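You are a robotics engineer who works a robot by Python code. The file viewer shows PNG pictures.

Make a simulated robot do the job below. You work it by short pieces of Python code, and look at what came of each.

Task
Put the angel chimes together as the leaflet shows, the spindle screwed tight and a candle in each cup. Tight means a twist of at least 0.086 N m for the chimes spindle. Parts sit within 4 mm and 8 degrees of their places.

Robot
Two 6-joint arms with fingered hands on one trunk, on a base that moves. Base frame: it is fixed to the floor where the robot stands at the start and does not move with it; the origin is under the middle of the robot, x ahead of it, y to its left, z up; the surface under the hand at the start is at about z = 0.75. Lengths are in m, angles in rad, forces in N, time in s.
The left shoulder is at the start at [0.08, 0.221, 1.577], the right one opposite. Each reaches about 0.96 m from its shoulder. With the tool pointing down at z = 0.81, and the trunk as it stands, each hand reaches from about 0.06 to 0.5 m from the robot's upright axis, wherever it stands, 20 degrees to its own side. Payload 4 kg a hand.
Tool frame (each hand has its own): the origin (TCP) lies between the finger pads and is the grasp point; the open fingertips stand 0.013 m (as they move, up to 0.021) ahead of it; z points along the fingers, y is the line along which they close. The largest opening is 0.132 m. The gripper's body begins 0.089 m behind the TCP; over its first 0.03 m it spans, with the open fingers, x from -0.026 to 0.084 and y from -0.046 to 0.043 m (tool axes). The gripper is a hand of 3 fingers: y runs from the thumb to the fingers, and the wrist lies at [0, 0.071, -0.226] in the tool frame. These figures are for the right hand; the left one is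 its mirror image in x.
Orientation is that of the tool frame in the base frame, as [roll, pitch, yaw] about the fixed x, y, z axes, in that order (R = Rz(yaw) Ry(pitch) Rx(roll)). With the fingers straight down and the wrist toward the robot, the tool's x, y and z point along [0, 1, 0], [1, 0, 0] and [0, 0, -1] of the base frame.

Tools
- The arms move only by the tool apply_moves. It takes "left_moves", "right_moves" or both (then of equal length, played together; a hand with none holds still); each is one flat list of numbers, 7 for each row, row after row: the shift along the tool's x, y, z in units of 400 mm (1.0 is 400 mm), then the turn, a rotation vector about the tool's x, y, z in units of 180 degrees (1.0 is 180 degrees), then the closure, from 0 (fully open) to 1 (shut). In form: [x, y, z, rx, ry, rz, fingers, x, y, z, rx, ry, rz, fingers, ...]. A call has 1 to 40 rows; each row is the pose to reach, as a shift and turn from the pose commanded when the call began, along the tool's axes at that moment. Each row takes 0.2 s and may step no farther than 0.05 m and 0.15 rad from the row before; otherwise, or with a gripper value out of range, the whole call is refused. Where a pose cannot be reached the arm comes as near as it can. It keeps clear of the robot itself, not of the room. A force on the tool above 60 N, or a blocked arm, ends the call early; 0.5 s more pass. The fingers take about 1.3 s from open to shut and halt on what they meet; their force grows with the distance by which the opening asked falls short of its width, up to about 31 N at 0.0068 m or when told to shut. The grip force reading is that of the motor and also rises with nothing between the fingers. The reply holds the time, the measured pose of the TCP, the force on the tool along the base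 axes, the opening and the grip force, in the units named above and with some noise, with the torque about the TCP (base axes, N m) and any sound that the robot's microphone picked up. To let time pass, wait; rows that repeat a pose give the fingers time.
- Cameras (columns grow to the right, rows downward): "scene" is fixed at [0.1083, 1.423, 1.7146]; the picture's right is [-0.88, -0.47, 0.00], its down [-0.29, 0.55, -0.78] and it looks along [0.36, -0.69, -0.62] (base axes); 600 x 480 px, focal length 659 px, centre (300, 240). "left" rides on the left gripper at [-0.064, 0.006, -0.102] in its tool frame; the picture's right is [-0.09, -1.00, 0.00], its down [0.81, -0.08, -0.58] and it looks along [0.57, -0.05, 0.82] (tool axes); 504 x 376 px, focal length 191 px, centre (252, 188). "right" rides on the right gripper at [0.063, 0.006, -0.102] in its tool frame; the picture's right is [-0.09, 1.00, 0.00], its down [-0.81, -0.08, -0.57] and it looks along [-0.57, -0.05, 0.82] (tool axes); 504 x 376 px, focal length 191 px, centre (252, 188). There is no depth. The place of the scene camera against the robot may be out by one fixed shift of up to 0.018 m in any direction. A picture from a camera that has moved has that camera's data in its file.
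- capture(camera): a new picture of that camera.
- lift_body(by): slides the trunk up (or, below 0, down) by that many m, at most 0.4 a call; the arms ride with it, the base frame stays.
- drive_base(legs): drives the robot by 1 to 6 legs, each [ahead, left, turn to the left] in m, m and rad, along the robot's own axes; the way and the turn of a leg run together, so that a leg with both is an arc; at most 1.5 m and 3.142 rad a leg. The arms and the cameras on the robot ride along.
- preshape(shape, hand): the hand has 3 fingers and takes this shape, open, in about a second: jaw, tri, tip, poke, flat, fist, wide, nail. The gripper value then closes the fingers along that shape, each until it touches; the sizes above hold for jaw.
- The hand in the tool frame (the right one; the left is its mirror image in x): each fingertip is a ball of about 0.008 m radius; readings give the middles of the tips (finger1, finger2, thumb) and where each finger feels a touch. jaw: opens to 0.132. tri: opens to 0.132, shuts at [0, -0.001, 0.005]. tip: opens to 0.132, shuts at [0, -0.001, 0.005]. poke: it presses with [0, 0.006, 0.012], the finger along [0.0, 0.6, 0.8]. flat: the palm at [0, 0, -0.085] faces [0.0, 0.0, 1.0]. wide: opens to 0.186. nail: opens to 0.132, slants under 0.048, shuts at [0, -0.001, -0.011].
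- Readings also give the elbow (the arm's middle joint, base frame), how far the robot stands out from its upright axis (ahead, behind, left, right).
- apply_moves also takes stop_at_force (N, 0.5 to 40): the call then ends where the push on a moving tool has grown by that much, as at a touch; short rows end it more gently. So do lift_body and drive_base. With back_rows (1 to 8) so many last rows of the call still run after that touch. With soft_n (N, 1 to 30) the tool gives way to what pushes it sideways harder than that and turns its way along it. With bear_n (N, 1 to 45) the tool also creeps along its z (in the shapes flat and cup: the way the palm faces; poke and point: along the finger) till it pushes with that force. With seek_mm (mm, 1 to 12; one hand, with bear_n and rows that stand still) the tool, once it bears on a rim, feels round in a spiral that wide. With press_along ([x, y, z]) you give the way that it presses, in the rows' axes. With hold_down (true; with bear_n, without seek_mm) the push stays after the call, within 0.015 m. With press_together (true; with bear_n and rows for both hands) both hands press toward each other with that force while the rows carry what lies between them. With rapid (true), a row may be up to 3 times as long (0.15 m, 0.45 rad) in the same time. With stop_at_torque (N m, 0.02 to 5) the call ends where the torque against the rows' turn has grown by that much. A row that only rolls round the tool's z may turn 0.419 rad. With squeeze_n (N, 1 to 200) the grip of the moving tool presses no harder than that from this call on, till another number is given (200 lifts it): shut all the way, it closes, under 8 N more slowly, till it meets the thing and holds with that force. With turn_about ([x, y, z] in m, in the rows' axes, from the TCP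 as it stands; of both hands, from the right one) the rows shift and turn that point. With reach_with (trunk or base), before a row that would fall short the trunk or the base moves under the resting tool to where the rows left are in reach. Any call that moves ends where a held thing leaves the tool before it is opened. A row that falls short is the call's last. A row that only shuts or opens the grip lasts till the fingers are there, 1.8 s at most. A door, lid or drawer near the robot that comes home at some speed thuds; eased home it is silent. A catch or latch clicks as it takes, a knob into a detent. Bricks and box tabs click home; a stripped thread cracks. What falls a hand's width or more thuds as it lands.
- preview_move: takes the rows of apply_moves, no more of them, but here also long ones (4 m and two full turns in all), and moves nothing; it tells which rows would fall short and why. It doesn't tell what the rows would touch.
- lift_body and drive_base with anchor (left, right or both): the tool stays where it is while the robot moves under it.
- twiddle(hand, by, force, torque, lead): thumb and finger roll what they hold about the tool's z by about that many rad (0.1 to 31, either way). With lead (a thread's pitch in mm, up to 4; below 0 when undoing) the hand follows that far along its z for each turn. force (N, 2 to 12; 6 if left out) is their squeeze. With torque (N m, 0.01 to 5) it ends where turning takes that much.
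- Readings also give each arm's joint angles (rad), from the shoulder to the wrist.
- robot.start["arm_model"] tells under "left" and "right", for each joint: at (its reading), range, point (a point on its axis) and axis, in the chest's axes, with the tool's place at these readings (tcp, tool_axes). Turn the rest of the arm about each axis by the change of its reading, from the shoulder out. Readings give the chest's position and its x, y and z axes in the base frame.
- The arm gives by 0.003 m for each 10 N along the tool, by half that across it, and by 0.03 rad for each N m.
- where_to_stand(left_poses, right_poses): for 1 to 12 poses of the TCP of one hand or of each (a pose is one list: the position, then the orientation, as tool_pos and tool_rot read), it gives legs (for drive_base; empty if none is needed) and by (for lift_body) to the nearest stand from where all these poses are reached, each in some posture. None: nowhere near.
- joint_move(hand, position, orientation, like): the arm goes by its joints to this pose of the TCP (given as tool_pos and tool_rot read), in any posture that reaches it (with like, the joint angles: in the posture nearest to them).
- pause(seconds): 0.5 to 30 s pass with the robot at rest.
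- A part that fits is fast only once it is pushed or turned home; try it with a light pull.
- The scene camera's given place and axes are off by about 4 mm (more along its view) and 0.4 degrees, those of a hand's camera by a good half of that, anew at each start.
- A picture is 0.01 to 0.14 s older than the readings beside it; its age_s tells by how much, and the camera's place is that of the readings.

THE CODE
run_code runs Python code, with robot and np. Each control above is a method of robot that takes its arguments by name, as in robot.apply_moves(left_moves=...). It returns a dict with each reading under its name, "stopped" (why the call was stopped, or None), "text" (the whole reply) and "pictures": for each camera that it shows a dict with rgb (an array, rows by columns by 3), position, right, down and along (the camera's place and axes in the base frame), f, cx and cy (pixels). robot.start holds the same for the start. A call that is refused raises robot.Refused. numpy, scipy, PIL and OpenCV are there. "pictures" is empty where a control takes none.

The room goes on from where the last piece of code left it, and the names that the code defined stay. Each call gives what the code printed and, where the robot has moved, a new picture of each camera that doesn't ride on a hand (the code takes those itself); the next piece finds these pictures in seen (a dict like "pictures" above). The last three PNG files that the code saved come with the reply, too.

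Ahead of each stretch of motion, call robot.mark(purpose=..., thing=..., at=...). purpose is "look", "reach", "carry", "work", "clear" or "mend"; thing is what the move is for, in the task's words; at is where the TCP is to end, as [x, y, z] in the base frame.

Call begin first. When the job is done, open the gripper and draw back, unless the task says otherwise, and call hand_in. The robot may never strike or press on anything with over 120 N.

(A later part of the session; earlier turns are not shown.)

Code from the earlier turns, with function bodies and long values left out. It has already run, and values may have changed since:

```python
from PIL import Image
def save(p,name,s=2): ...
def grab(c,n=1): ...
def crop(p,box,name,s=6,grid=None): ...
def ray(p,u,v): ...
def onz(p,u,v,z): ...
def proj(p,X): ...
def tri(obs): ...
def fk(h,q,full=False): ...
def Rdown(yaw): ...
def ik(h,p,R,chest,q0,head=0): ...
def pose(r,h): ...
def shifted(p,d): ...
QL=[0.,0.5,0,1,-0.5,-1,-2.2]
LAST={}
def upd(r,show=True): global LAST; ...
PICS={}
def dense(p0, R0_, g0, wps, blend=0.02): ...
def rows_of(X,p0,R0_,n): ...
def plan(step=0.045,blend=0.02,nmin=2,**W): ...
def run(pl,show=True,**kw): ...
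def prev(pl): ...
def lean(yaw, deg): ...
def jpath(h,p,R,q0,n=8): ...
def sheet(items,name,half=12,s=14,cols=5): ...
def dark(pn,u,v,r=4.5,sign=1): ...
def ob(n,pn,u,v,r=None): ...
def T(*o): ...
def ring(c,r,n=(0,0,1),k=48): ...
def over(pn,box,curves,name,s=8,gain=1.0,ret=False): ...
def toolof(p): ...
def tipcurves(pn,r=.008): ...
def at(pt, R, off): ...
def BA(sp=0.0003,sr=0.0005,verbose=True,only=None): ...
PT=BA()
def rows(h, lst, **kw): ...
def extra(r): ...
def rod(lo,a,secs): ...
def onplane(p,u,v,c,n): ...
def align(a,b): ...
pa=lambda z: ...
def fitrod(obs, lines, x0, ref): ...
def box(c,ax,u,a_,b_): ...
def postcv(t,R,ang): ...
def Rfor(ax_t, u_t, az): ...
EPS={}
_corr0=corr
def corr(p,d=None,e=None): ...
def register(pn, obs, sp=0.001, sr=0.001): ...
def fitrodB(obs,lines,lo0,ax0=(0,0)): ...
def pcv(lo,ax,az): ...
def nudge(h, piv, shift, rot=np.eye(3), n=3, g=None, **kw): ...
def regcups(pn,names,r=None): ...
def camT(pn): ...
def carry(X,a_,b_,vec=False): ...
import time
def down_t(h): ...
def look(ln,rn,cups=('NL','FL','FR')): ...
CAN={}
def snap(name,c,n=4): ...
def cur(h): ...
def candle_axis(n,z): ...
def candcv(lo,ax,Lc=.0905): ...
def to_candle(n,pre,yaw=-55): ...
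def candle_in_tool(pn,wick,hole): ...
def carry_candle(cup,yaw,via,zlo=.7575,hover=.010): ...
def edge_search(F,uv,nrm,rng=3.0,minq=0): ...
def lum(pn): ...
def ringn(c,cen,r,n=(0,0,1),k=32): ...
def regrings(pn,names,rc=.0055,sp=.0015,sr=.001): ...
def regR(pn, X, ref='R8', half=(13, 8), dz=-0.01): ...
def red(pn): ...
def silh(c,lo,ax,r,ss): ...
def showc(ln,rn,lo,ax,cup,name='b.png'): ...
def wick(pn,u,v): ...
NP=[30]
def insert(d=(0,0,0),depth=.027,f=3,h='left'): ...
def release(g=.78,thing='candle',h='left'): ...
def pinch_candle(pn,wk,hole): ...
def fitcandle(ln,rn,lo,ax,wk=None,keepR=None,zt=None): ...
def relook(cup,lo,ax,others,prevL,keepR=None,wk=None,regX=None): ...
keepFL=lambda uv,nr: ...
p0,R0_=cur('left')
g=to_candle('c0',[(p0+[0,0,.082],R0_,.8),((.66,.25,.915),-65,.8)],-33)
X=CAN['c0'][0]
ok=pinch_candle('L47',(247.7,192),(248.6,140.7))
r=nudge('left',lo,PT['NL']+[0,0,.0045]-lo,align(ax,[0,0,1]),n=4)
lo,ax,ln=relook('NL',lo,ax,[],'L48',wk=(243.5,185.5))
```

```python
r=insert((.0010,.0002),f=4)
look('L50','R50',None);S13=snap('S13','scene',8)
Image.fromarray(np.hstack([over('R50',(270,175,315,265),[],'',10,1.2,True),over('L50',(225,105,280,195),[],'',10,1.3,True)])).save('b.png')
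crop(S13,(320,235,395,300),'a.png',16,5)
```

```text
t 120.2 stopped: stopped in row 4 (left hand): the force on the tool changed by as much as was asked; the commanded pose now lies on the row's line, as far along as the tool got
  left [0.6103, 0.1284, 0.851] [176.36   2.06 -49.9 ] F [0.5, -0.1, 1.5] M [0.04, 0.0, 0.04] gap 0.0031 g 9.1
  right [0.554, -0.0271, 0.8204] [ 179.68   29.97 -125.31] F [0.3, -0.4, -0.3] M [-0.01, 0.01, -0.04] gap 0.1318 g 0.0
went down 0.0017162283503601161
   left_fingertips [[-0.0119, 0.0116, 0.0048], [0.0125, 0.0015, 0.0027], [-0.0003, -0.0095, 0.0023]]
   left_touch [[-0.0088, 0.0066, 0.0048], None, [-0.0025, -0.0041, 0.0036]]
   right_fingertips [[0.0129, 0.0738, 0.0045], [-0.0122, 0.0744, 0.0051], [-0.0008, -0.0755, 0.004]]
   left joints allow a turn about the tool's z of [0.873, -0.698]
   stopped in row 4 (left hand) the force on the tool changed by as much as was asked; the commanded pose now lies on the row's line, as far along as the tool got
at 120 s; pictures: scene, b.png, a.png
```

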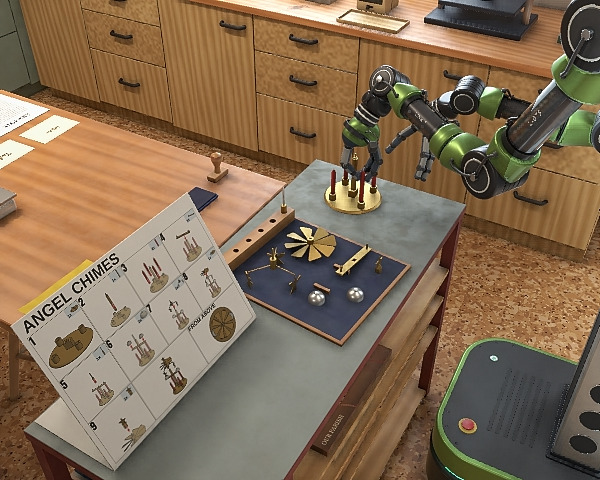

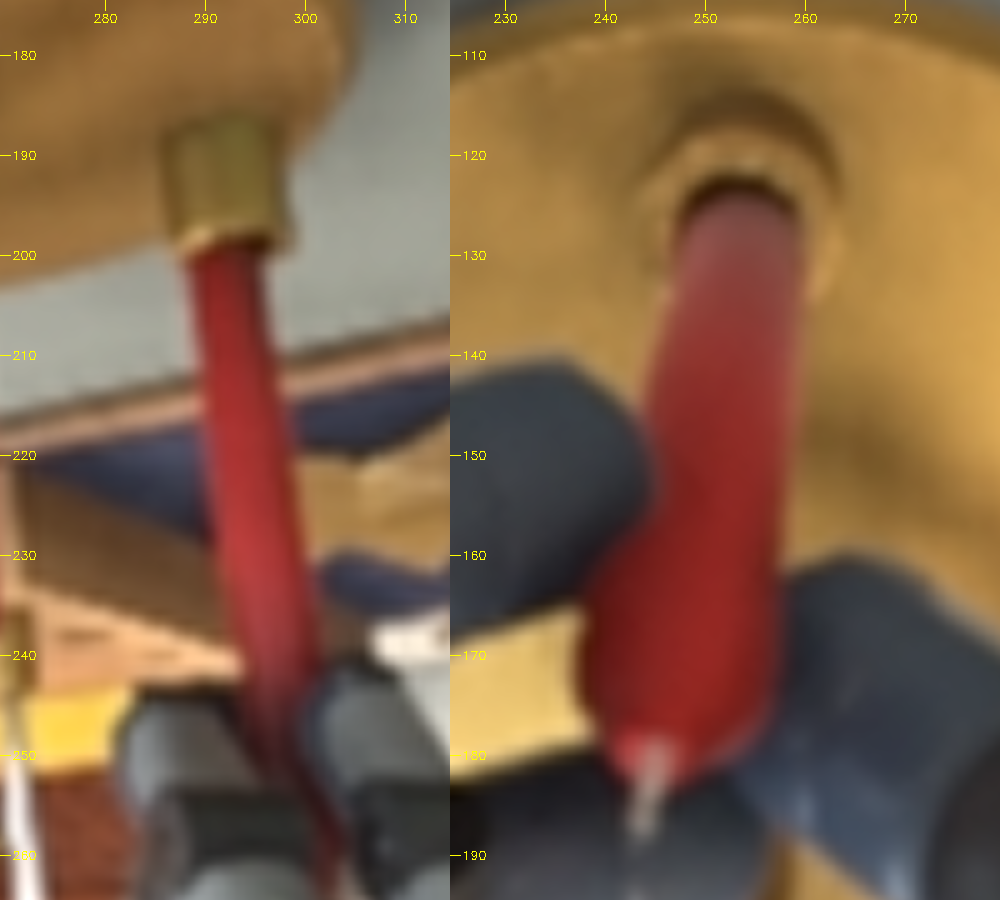

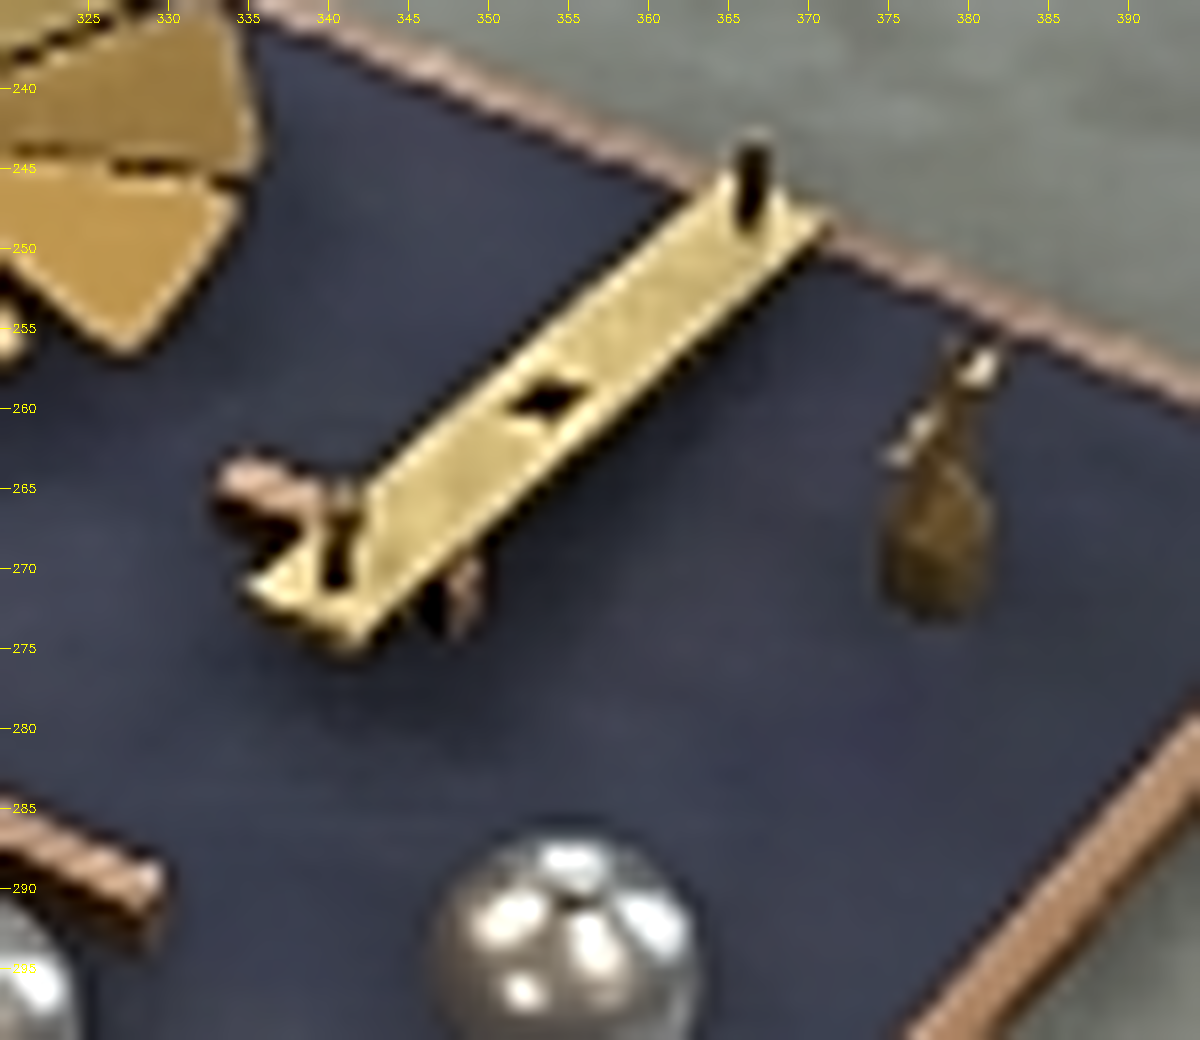

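```python
regrings('L50',['NL']);regR('R50',PT['NL'],half=(9,6),dz=-.012)
lo,ax=fitcandle('L50','R50',PT['NL']+[.001,-.001,0],np.array([0,0,1.]),(243.8,186.8),zt=PT['NL'][2]);print(lo-PT['NL'],ax);showc('L50','R50',lo,ax,'NL')
print(toolof('L50')[0]-toolof('L49')[0],LAST['left_joint angles'])
```

```text
L50 reg [ 1.9 -1.4 -0.2  0.1  0.1  0. ] r 0.006496696422694439 n 17 med 0.1257034765495294
R50 shift [ 0.11 -0.65]
candle r 0.00558 n 75 med 0.24 wick (243.8, 186.8) [-0.   2.4]
[ 0.0007 -0.0001 -0.    ] [ 0.0184 -0.0207  0.9996]
[ 0.0014 -0.0007 -0.0014] [-0.538, 0.356, 0.0, 1.443, -0.607, -1.59, -1.995]
at 120 s; pictures: b.png
```

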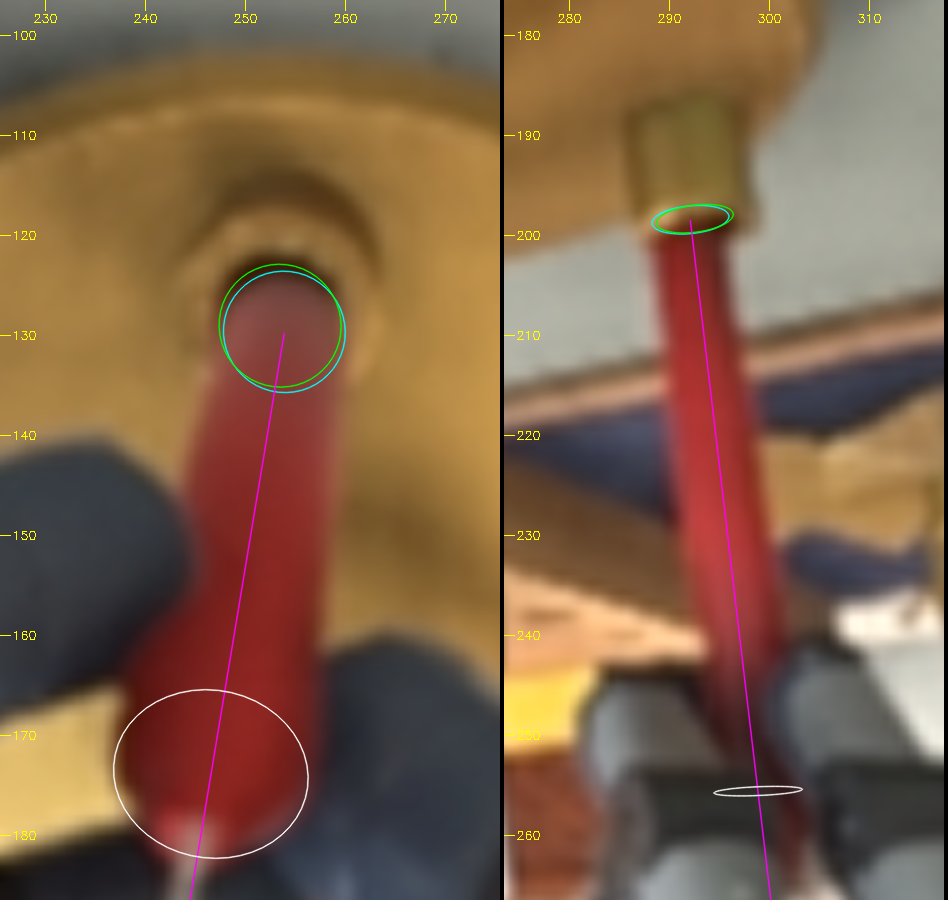

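```python
robot.mark(purpose='mend',thing='candle',at=(cur('left')[0]+[-.001,.0004,-.017]).tolist())
d=np.array([-.001,.0004,0]);z0=cur('left')[0][2]
r=rows('left',[(d*.5+[0,0,.002],1.0),(d+[0,0,.0025],1.0)]+[(d-[0,0,z],1.0) for z in (-.001,.002,.006,.010,.014,.018,.022,.025)],stop_at_force=4);time.sleep(.3);print(z0-cur('left')[0][2]);extra(r)
look('L51','R51',None)
Image.fromarray(np.hstack([over('R51',(270,175,315,265),[],'',10,1.2,True),over('L51',(225,105,280,195),[],'',10,1.3,True)])).save('b.png')
```

```text
t 122.8 stopped: stopped in row 10 (left hand): the force on the tool changed by as much as was asked; the commanded pose now lies on the row's line, as far along as the tool got
  left [0.6096, 0.131, 0.8323] [176.36   2.06 -49.9 ] F [-0.1, 0.1, 1.0] M [0.01, -0.01, 0.03] gap 0.0031 g 9.1
  right [0.5541, -0.0271, 0.8204] [ 179.68   29.97 -125.31] F [0.2, 0.6, -0.2] M [0.06, 0.01, 0.02] gap 0.1318 g 0.0
0.01854738321917182
   left_fingertips [[-0.0119, 0.0116, 0.0048], [0.0125, 0.0015, 0.0027], [-0.0003, -0.0095, 0.0023]]
   left_touch [[-0.0093, 0.0067, 0.0052], None, [-0.0034, -0.0042, 0.0036]]
   right_fingertips [[0.0129, 0.0738, 0.0045], [-0.0122, 0.0744, 0.0051], [-0.0008, -0.0755, 0.004]]
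   left joints allow a turn about the tool's z of [0.873, -0.873]
   stopped in row 10 (left hand) the force on the tool changed by as much as was asked; the commanded pose now lies on the row's line, as far along as the tool got
at 123 s; pictures: scene, b.png
```

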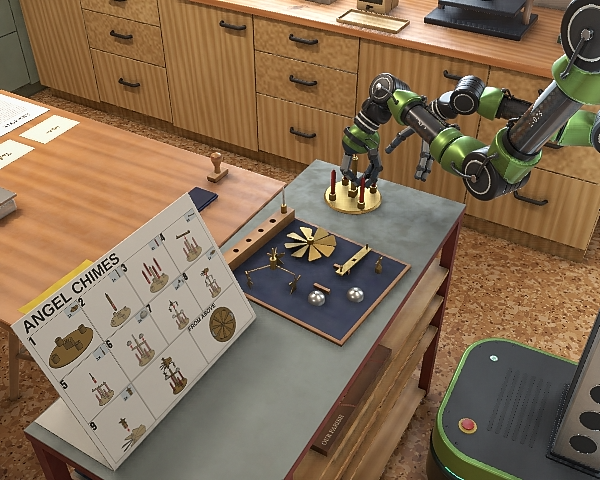

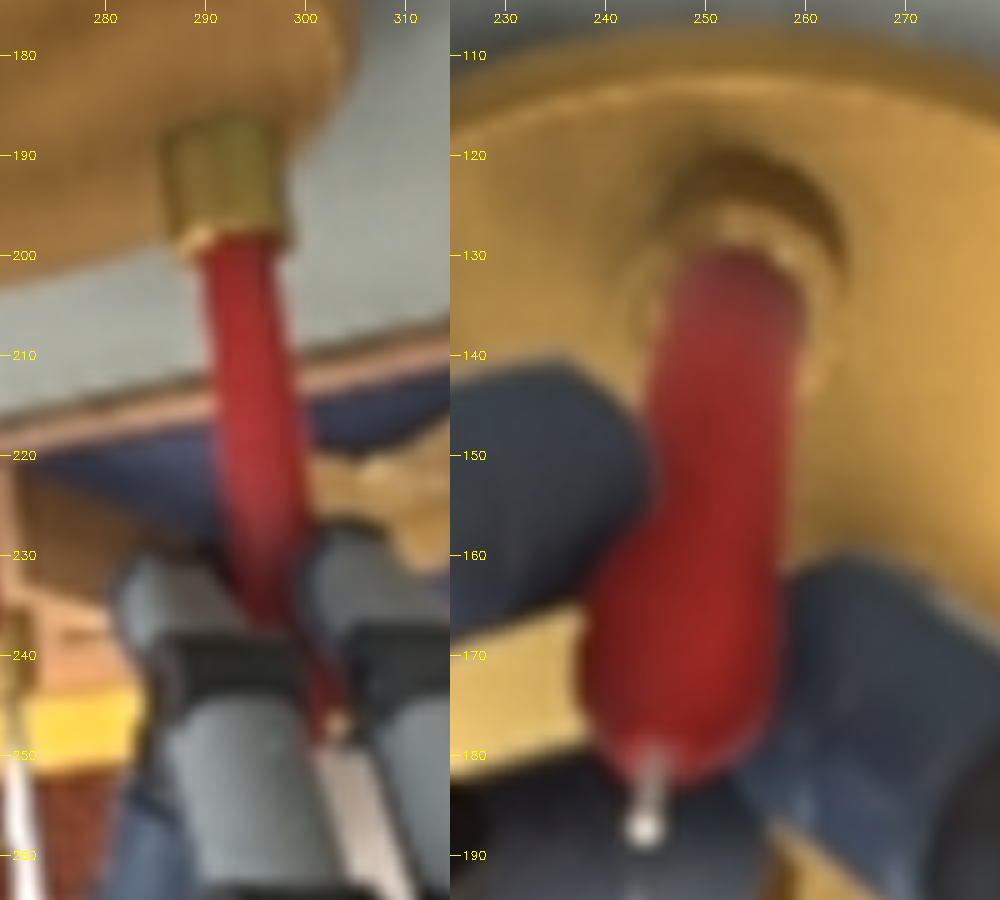

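```python
cS=corr('S13')
BARC=onz(cS,353.6,259.4,.7687);pl_=onz(cS,340.5,270.8,.771);pr_=onz(cS,366.3,248.6,.7665)
print(BARC,pl_,pr_,np.degrees(np.arctan2(*(pl_-pr_)[1::-1])))
print('old',[T(('L3',*a_),('S3',*b_)) for a_,b_ in [((227,67.7),(330.3,270.3)),((224.3,47.7),(337,273)),((216.6,58.8),(335.7,270)),((215.4,59.3),(336.2,264.3)),((124.5,67.5),(360.2,247)),((117.3,69.3),(360.6,241.5))]])
tR,RR=cur('right');qR=LAST['right_joint angles']
for dy in (.10,.125,.15):
    c_=np.array(LAST['chest position'])+[0,dy,0]
    print(dy,'right',ik('right',tR,RR,c_,qR))
    print('   ',[(n,'%.3f %.2f'%ik('left',p,Rdown(y),c_,QL)[1:]) for n,p,y in [('bar',(.53,.335,.772),-100),('barup',(.53,.335,.85),-100),('place',(.644,.096,.9),-90),('spin',(.749,.278,.805),-55),('sc1',(.644,.096,.89),-25),('sc2',(.644,.096,.89),-112),('bell',(.48,.43,.765),-45),('car',(.657,.477,.82),-40),('hi',(.644,.096,1.09),-80),('top',(.47,.33,.77),-50)]])
```

```text
[0.5298 0.3437 0.7687] [0.5383 0.3959 0.771 ] [0.5207 0.2918 0.7665] 80.38560260772073
old [(array([0.5575, 0.4097, 0.7752]), [[-0.3, -0.4], [-0.2, -0.0]]), (array([0.5397, 0.4116, 0.7761]), [[0.0, 0.0], [0.0, -0.0]]), (array([0.548 , 0.4002, 0.7727]), [[0.1, 0.1], [0.0, -0.0]]), (array([0.5476, 0.4012, 0.7902]), [[-0.3, -0.4], [-0.2, -0.0]]), (array([0.5378, 0.2876, 0.7618]), [[-0.1, -0.1], [-0.1, -0.0]]), (array([0.5383, 0.2872, 0.7776]), [[-0.4, -0.3], [-0.2, 0.1]])]
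0.1 right (array([ 0.2687, -0.1937,  0.    ,  1.9118,  0.1827, -0.8975, -2.6542]), np.float64(1.962179601335052e-10), np.float64(0.34776692073747517))
    [('bar', '0.000 0.00'), ('barup', '0.003 0.00'), ('place', '0.000 0.54'), ('spin', '0.000 0.77'), ('sc1', '0.000 0.23'), ('sc2', '0.000 0.12'), ('bell', '0.000 0.72'), ('car', '0.000 0.70'), ('hi', '0.000 0.27'), ('top', '0.000 0.59')]
0.125 right (array([ 0.345 , -0.1735,  0.    ,  1.8936,  0.2513, -0.9157, -2.7472]), np.float64(1.0862978907592382e-08), np.float64(0.25474440766288753))
    [('bar', '0.000 0.09'), ('barup', '0.000 0.05'), ('place', '0.000 0.59'), ('spin', '0.000 0.69'), ('sc1', '0.000 0.27'), ('sc2', '0.000 0.16'), ('bell', '0.000 0.68'), ('car', '0.000 0.67'), ('hi', '0.000 0.29'), ('top', '0.000 0.55')]
0.15 right (array([ 0.4173, -0.1487,  0.    ,  1.8705,  0.3134, -0.9373, -2.8325]), np.float64(3.347663611512996e-12), np.float64(0.1694688013215968))
    [('bar', '0.000 0.16'), ('barup', '0.000 0.12'), ('place', '0.000 0.63'), ('spin', '0.000 0.58'), ('sc1', '0.000 0.36'), ('sc2', '0.000 0.21'), ('bell', '0.000 0.64'), ('car', '0.000 0.65'), ('hi', '0.000 0.32'), ('top', '0.000 0.51')]
at 123 s; pictures: none, as the robot has not moved
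```

```python
c_=np.array(LAST['chest position'])+[0,.14,0]
print([ik('left',p,lean(-99.6,-5.5),c_,QL)[1:] for p in [(.53,.343,.772),(.53,.343,.85)]])
r=release(.8)
assert 'left_touch' not in r or all(x is None for x in r['left_touch'])
p0,R0_=cur('left')
run(plan(left=[(p0+[0,0,.045],R0_,.8),(p0+[-.035,.03,.06],-70,.72)],step=.03,blend=.012))
time.sleep(.4);look('L52','R52',None)
robot.mark(purpose='reach',thing='chimes bar',at=[.53,.343,.772])
r=upd(robot.drive_base(legs=[[0,.14,0]],anchor='right'));print(r['chest position'],r['robot x, y, heading'])
time.sleep(.4);look('L53','R53',None);del EPS['R53']
over('L53',(0,0,504,376),[],'a.png',3);over('R53',(180,140,340,320),[ring(PT[n],.0057) for n in ['FR','FL','NR','NL']],'b.png',6)
```

```text
[(np.float64(1.8865010976927257e-09), np.float64(0.17016226099112775)), (np.float64(9.563640669030665e-12), np.float64(0.10156783824869509))]
t 124.0 stopped: None
  left [0.6091, 0.131, 0.832] [176.36   2.06 -49.9 ] F [0.3, 0.1, -0.2] M [0.01, 0.01, 0.0] gap 0.0269 g 0.1
  right [0.5536, -0.0271, 0.8206] [ 179.68   29.97 -125.31] F [0.3, -0.6, 0.0] M [-0.02, -0.04, -0.01] gap 0.1318 g 0.0
   left_mean force [0.02, 0.0, 0.78]
   left_fingertips [[-0.0121, 0.0215, 0.0058], [0.0121, 0.0196, 0.0054], [-0.0002, -0.0217, 0.0035]]
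   right_mean force [-0.07, 0.0, 0.15]
   right_fingertips [[0.0129, 0.0738, 0.0045], [-0.0122, 0.0744, 0.0051], [-0.0008, -0.0755, 0.004]]
   left joints allow a turn about the tool's z of [0.873, -0.873]
t 126.0 stopped: None
  left [0.5743, 0.1598, 0.8928] [179.79  -0.06 -70.07] F [0.7, -0.5, 0.3] M [-0.01, -0.03, -0.02] gap 0.0373 g 0.0
  right [0.5535, -0.0269, 0.8206] [ 179.68   29.97 -125.31] F [0.4, 0.4, 0.2] M [0.0, 0.0, 0.03] gap 0.1318 g 0.1
t 129.5 stopped: None
  left [0.5762, 0.2999, 0.8924] [179.79   0.06 -69.96] F [-0.1, 0.3, 0.3] M [-0.02, -0.01, -0.02] gap 0.0373 g 0.0
  right [0.5535, -0.0272, 0.8208] [ 179.68   29.97 -125.31] F [-0.8, 0.5, -0.4] M [-0.02, -0.01, -0.03] gap 0.1318 g 0.0
[0.0573, 0.266, 1.3779] [0.0553, 0.2659, -0.003]
at 129 s; pictures: scene, a.png, b.png
```

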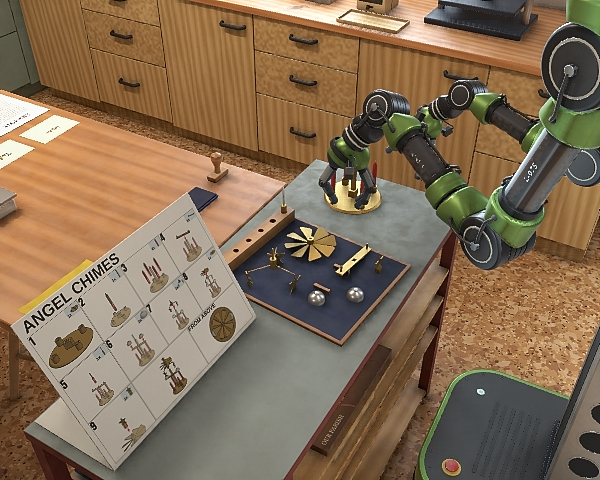

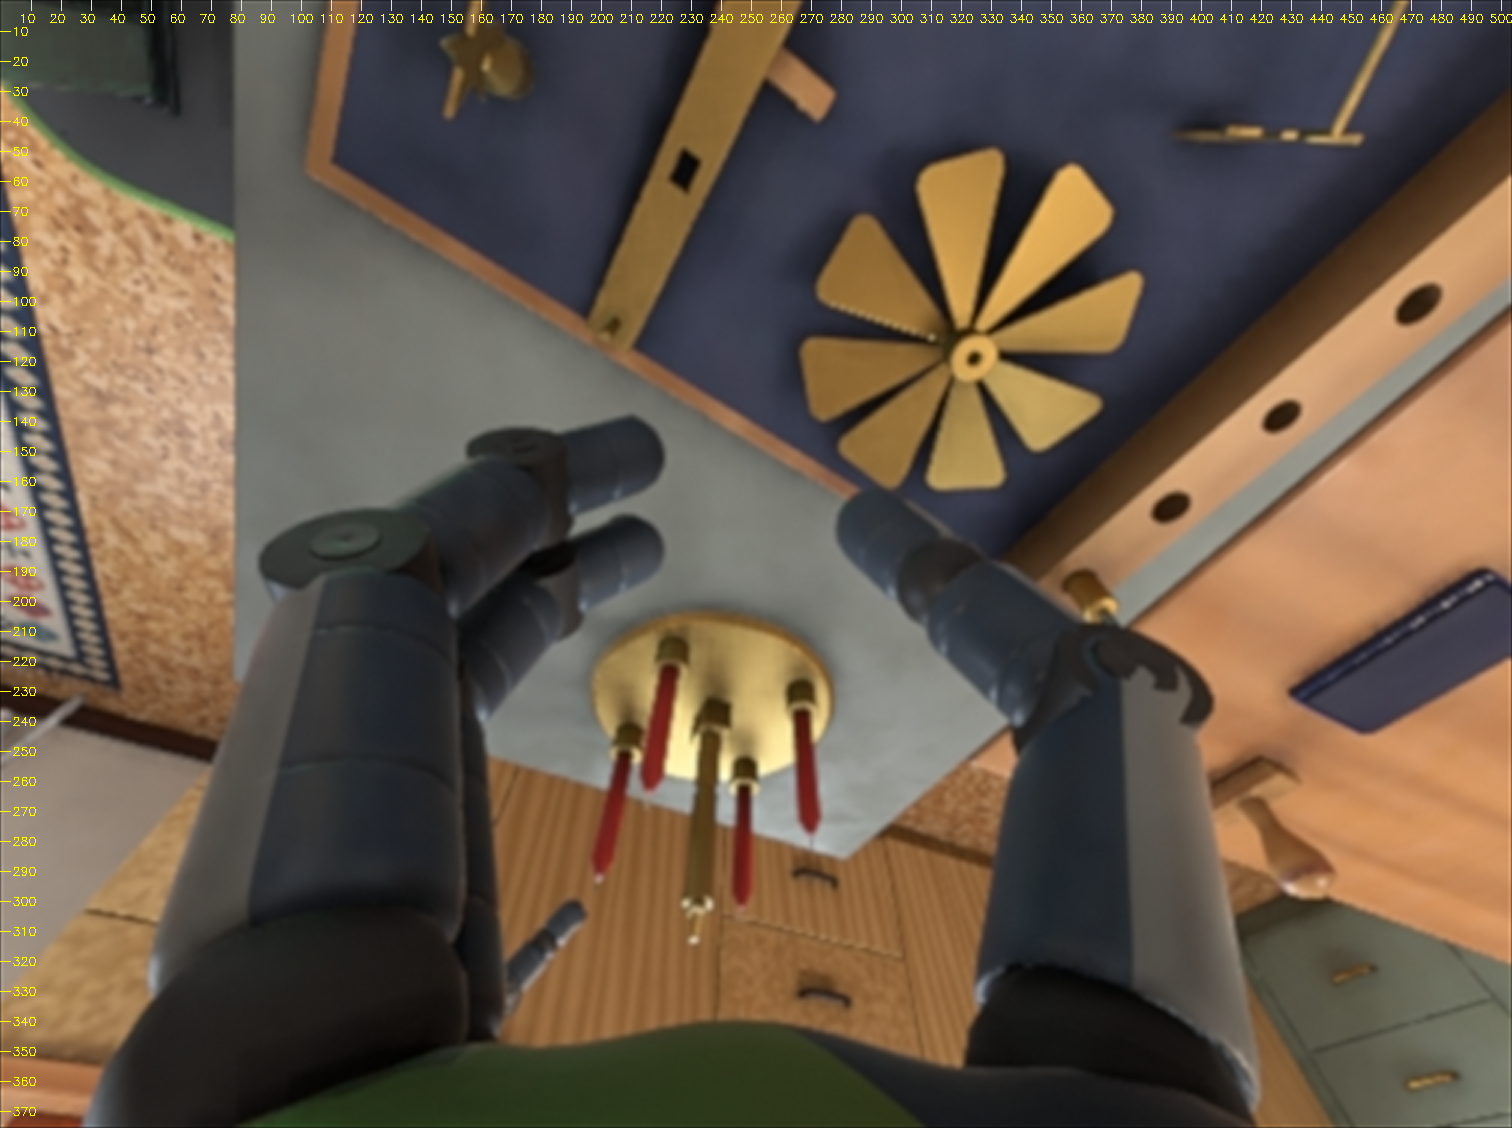

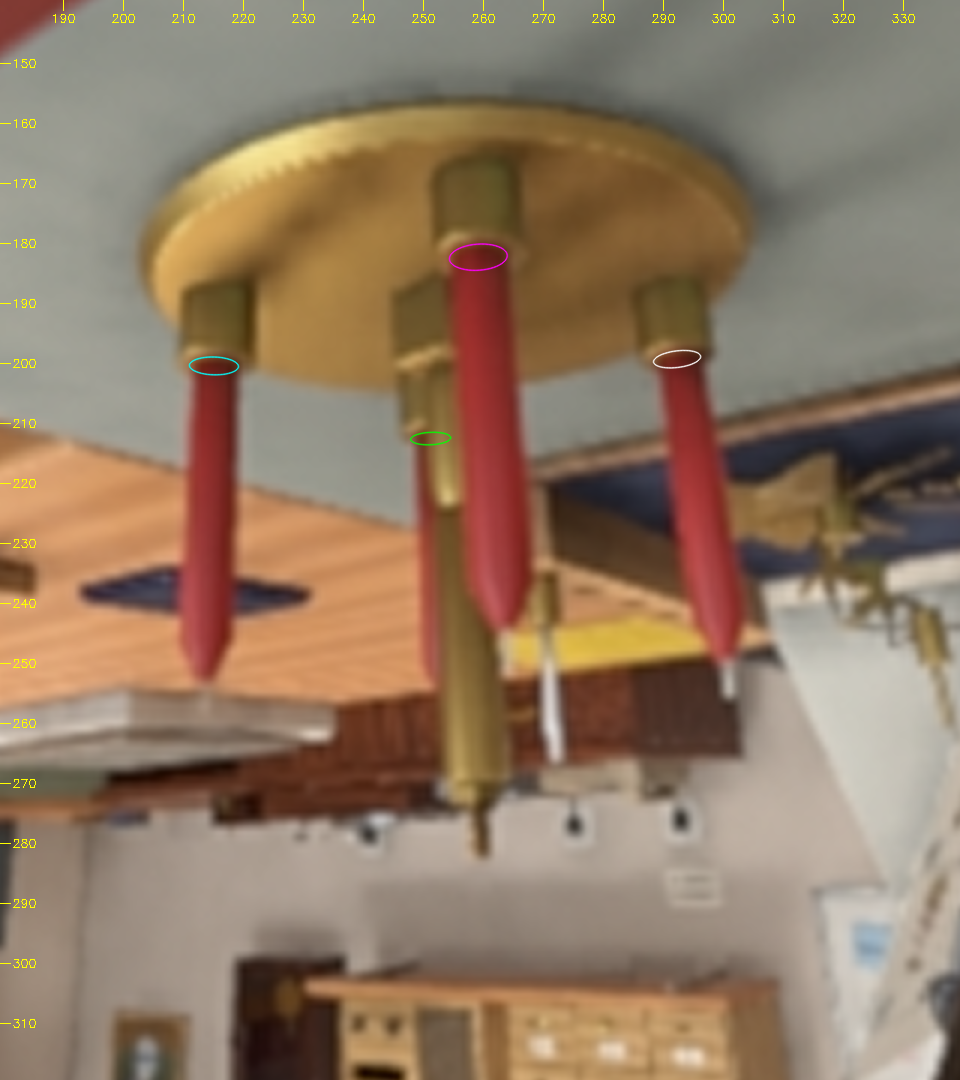

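```python
def tool_plane(pn,u,v,x):
    t,R=toolof(pn);return R.T@(onplane(_corr0(pn),u,v,t+R[:,0]*x,R[:,0])-t)
for pn,pts in [('L53',[((172,146),-.021),((155,149),-.021),((189,149),-.021),((115,179),-.024),((86,187),-.024),((145,178),-.024)]),('L43',[((181,147),-.021),((164,149),-.021),((126,179),-.024),((98,187),-.024)])]:
    print(pn,PICS[pn]['tips'][0],[tool_plane(pn,*uv,x).round(4).tolist() for uv,x in pts])
print('bar hole',T(('L53',*dark('L53',228,56.5,9)),('S13',353.6,259.4)))
print('right pin',T(('L53',203.7,108),('S13',366.3,248.6)),T(('L53',200.8,112.5),('S13',366.8,243.3)))
print('star base',T(('L53',168.5,22.5),('S13',378,270.7)),'star pts',T(('L53',149.5,38),('S13',381.3,257.3)),T(('L53',157,0),('S13',375.7,263)))
crop(PICS['L53'],(130,0,290,130),'a.png',9,10)
```

```text
L53 [-0.0119  0.0257  0.0049] [[-0.021, 0.0405, -0.0114], [-0.021, 0.0467, -0.0162], [-0.021, 0.0318, -0.0131], [-0.024, 0.0468, -0.0467], [-0.024, 0.0524, -0.0521], [-0.024, 0.038, -0.0448]]
L43 [-0.0117  0.021   0.0055] [[-0.021, 0.0361, -0.0116], [-0.021, 0.0429, -0.0154], [-0.024, 0.0435, -0.0463], [-0.024, 0.0492, -0.0516]]
bar hole (array([0.5302, 0.342 , 0.7673]), [[0.3, -0.0], [0.1, -0.0]])
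right pin (array([0.5228, 0.2841, 0.7604]), [[0.6, -0.1], [0.3, -0.1]]) (array([0.5231, 0.2829, 0.7753]), [[0.7, -0.1], [0.3, -0.1]])
star base (array([0.4696, 0.3418, 0.7579]), [[0.3, -0.1], [0.1, -0.1]]) star pts (array([0.4686, 0.3274, 0.7877]), [[2.0, -0.5], [0.7, -0.3]]) (array([0.4712, 0.3539, 0.7897]), [[2.3, -0.4], [0.7, -0.3]])
at 129 s; pictures: a.png
```

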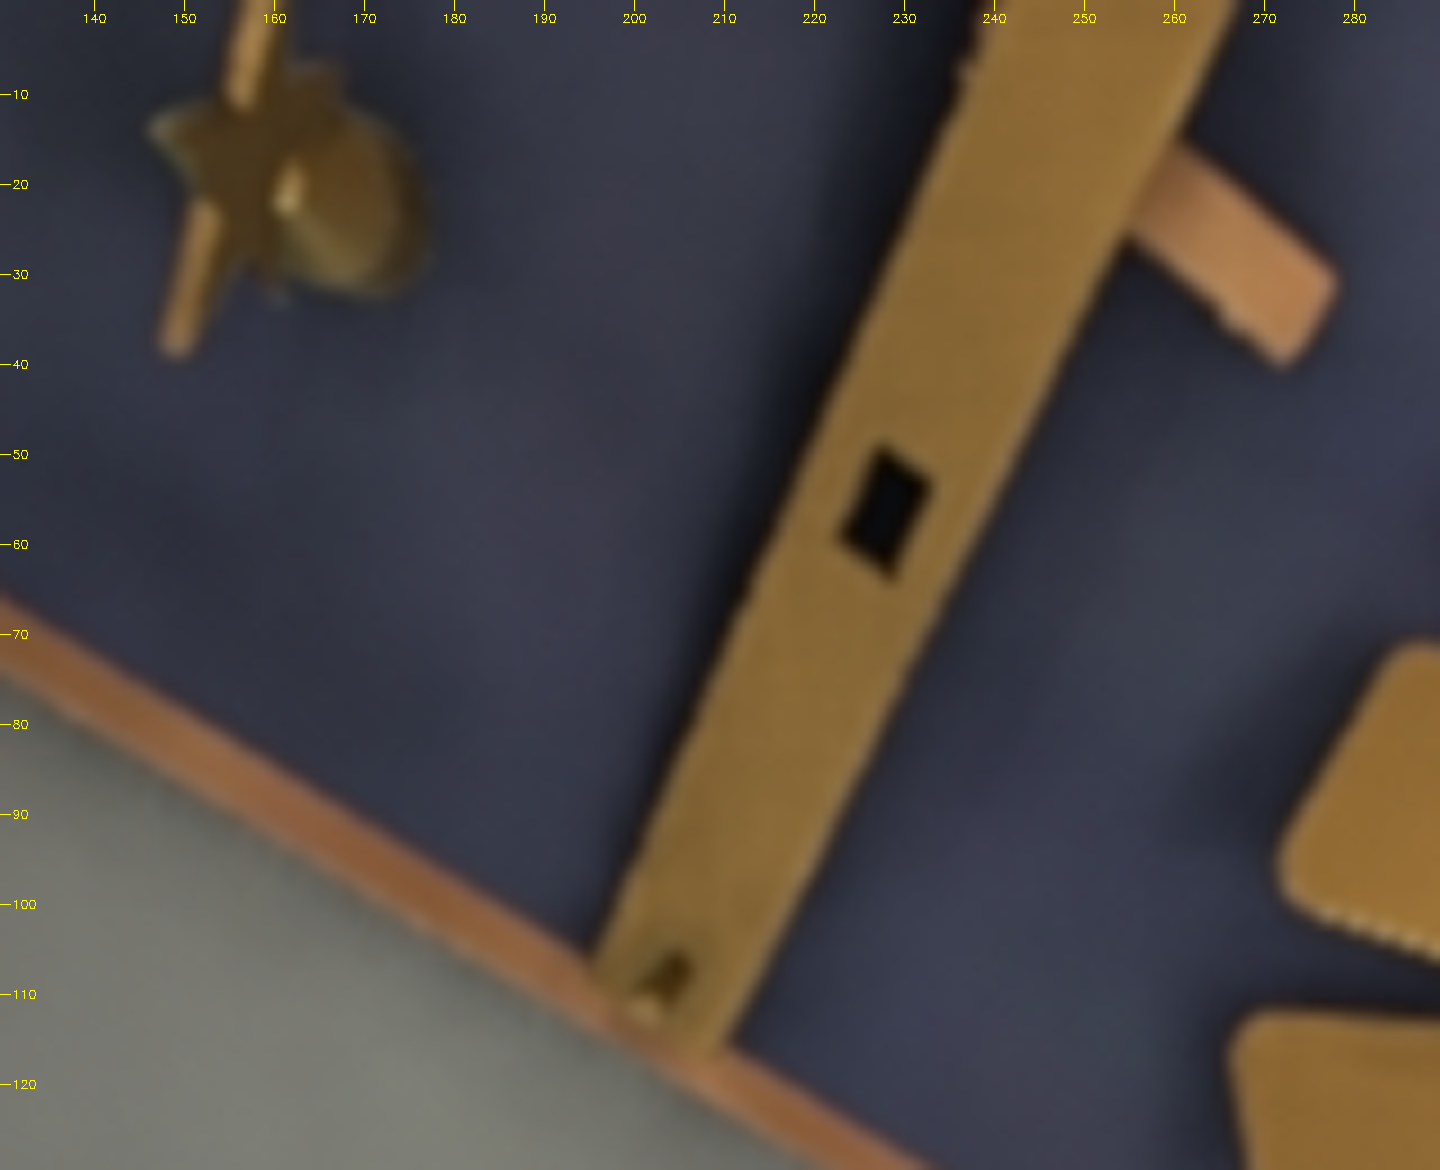

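```python
BARC=np.array([.5302,.3422,.7675]);az=np.degrees(np.arctan2(.3959-.2841,.5383-.5228));print(az)
e1=[onz(corr('L53'),u,v,z) for u,v,z in [(238.5,2,.7718),(195.3,106.5,.7598)]];e2=[onz(corr('L53'),u,v,z) for u,v,z in [(266,2,.7725),(210.7,115.5,.7598)]]
for e_ in (e1,e2): print(np.degrees(np.arctan2(*(e_[0]-e_[1])[1::-1])),e_)
RB=lean(-98.5,-6)
BOFF=np.array([-.005,-.0005,.0035])  # the hole's top centre in the tool frame at the grip
g=at(BARC,RB,BOFF)
pl=plan(left=[(g+[.005,-.005,.07],RB,.76),(g+[0,0,.03],RB,.77)],step=.035,blend=.015);r=prev(pl)
if 'every row' in r['text']:
    run(pl);time.sleep(.6);L54=snap('L54','left',6)
    over('L54',(130,20,370,250),tipcurves('L54')+[box(BARC,-RB[:,2],RB[:,0],.135,.018),box(BARC,-RB[:,2],RB[:,0],.0093,.0067)],'a.png',6,1.2)
```

```text
82.10680404213046
83.3732085252916 [array([0.5245, 0.3811, 0.7718]), array([0.5129, 0.2809, 0.7598])]
83.23294196356844 [array([0.5454, 0.3909, 0.7725]), array([0.5321, 0.279 , 0.7598])]
[9] every row is in reach
left fingertips at the last pose, as now bent (base frame): [[0.505, 0.355, 0.796], [0.501, 0.331, 0.794], [0.555, 0.335, 0.796]]
t 131.7 stopped: None
  left [0.5286, 0.3385, 0.8007] [-179.85    6.07  -98.32] F [0.4, -0.3, 0.1] M [-0.02, -0.01, 0.02] gap 0.0306 g 0.1
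  right [0.5536, -0.0269, 0.8211] [ 179.68   29.97 -125.31] F [0.3, -0.2, 0.2] M [0.0, 0.02, 0.0] gap 0.1318 g 0.0
at 132 s; pictures: scene, a.png
```

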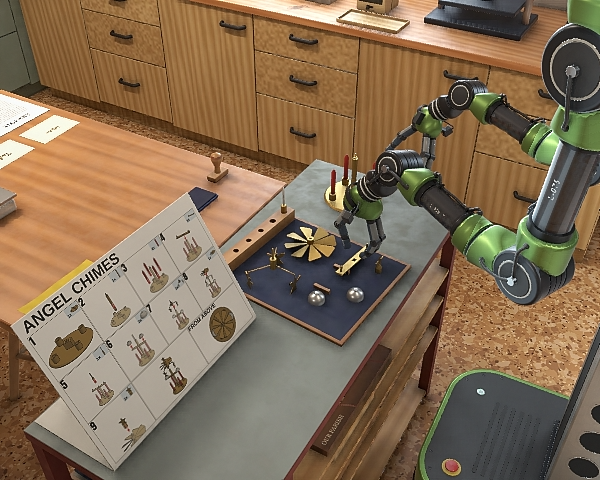

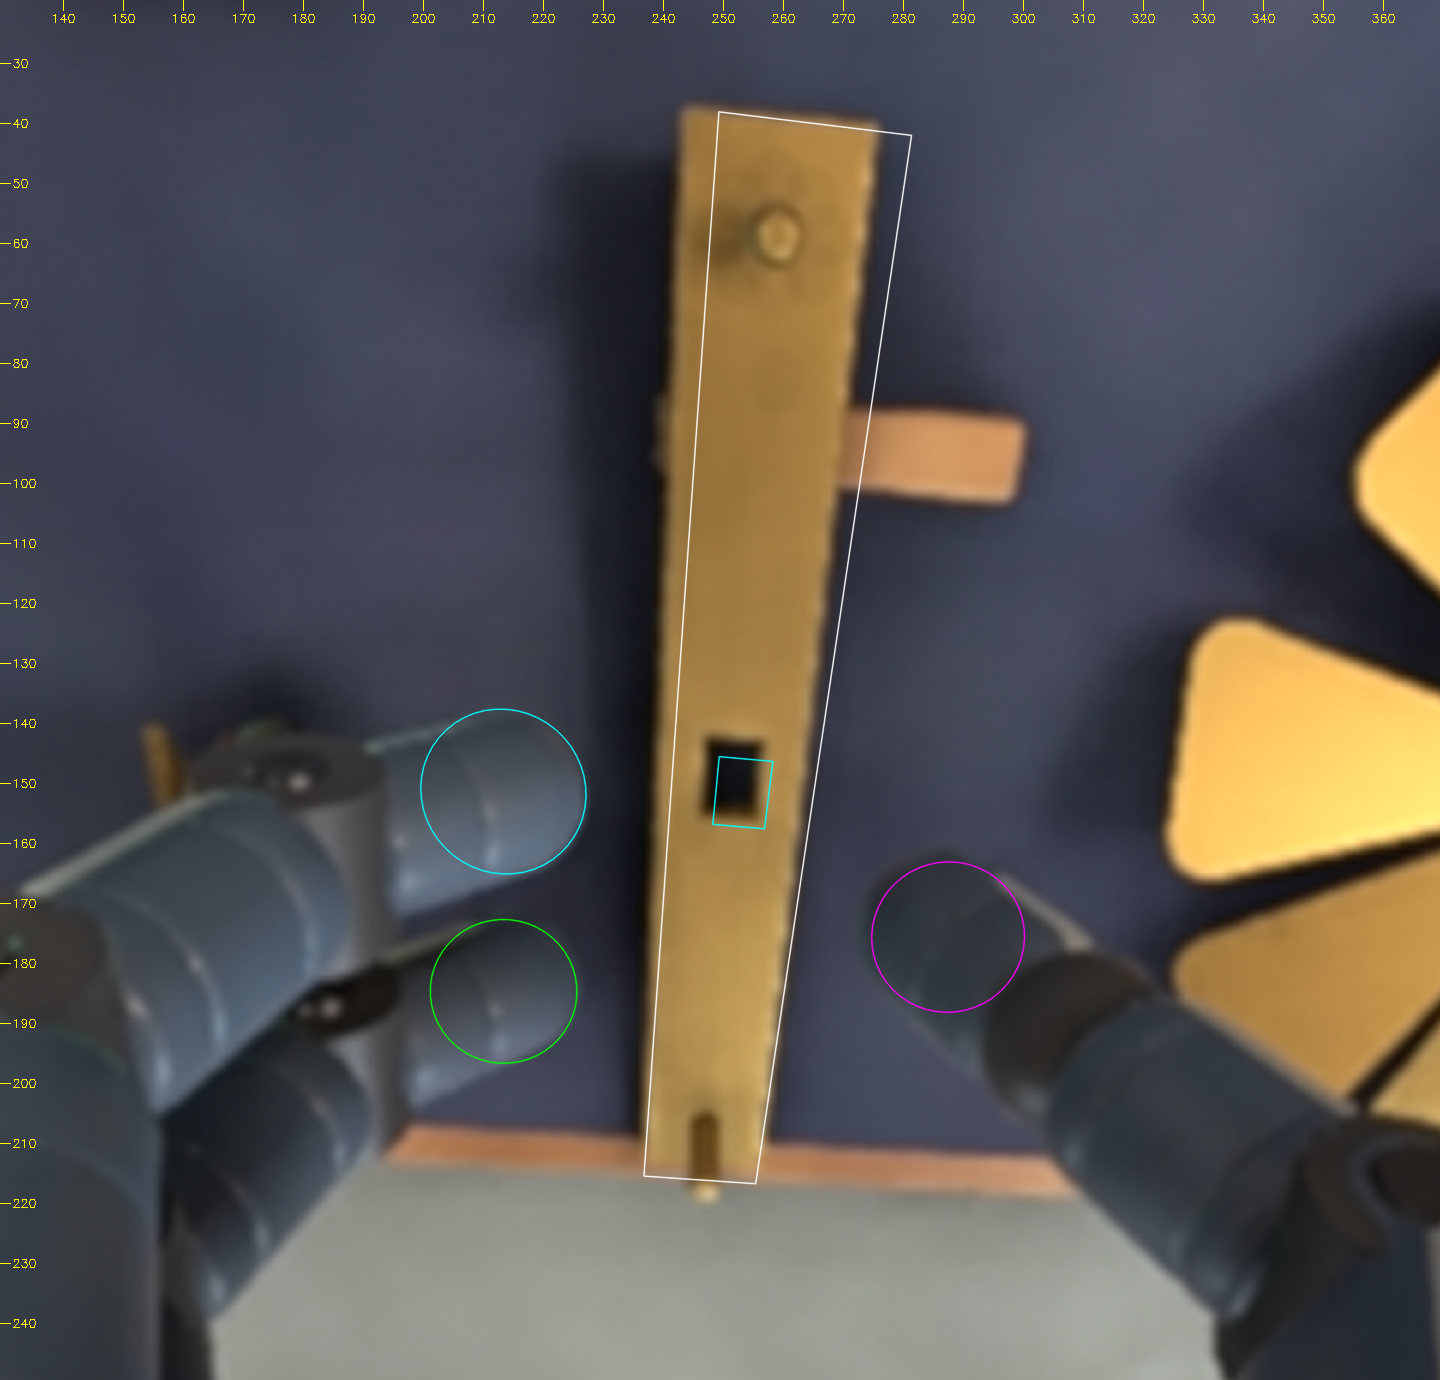

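```python
import time
snap('L55','left',3); snap('S14','scene',3)
crop(PICS['L55'],(0,0,504,376),'a.png',3,20)
crop(PICS['S14'],(180,130,440,340),'b.png',6,20)
crop(PICS['S14'],(0,0,600,480),'c.png',2,50)
print(LAST.keys()); print(LAST['text'] if 'text' in LAST else '')
```

```text
dict_keys(['stopped', 'text', 'time', 'left_tool_pos', 'left_tool_rot', 'left_ft_force', 'left_moment', 'left_finger_gap', 'left_gripper_force', 'left_shape', 'left_fingertips', 'left_joint angles', 'left_elbow', 'right_tool_pos', 'right_tool_rot', 'right_ft_force', 'right_moment', 'right_finger_gap', 'right_gripper_force', 'right_shape', 'right_fingertips', 'right_joint angles', 'right_elbow', "left joints allow a turn about the tool's z of", 'trunk travel left (down, up)', 'robot x, y, heading', 'stands out', 'chest position', 'chest axes', 'pictures'])
time: 131.7
left_tool_pos: [0.5286, 0.3385, 0.8007]
left_tool_rot: [-3.139, 0.106, -1.716]
left_ft_force: [0.4, -0.3, 0.1]
left_moment: [-0.02, -0.01, 0.02]
left_finger_gap: 0.0306
left_gripper_force: 0.1
left_shape: tri
left_fingertips: [[-0.0122, 0.0229, 0.0046], [0.0121, 0.0235, 0.005], [-0.0001, -0.0238, 0.0039]]
left_joint angles: [-0.473, -0.066, 0.0, 1.817, -0.323, -1.115, -2.805]
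left_elbow: [0.1455, 0.4818, 0.9996]
right_tool_pos: [0.5536, -0.0269, 0.8211]
right_tool_rot: [3.136, 0.523, -2.187]
right_ft_force: [0.3, -0.2, 0.2]
right_moment: [0.0, 0.02, 0.0]
right_finger_gap: 0.1318
right_gripper_force: 0.0
right_shape: jaw
right_fingertips: [[0.0129, 0.0738, 0.0045], [-0.0122, 0.0744, 0.0051], [-0.0008, -0.0755, 0.004]]
right_joint angles: [0.4, -0.164, 0.0, 1.892, 0.302, -0.934, -2.813]
right_elbow: [0.1126, 0.057, 0.9998]
left joints allow a turn about the tool's z of: [0.0, -1.571]
trunk travel left (down, up): [-0.631, 0.209]
robot x, y, heading: [0.0553, 0.2658, -0.003]
stands out: [0.576, 0.29, 0.317, 0.409]
chest position: [0.0569, 0.2665, 1.3779]
chest axes: [[1.0, 0.0001, -0.0014], [-0.0001, 1.0, 0.0004], [0.0014, -0.0004, 1.0]]
at 132 s; pictures: a.png, b.png, c.png
```

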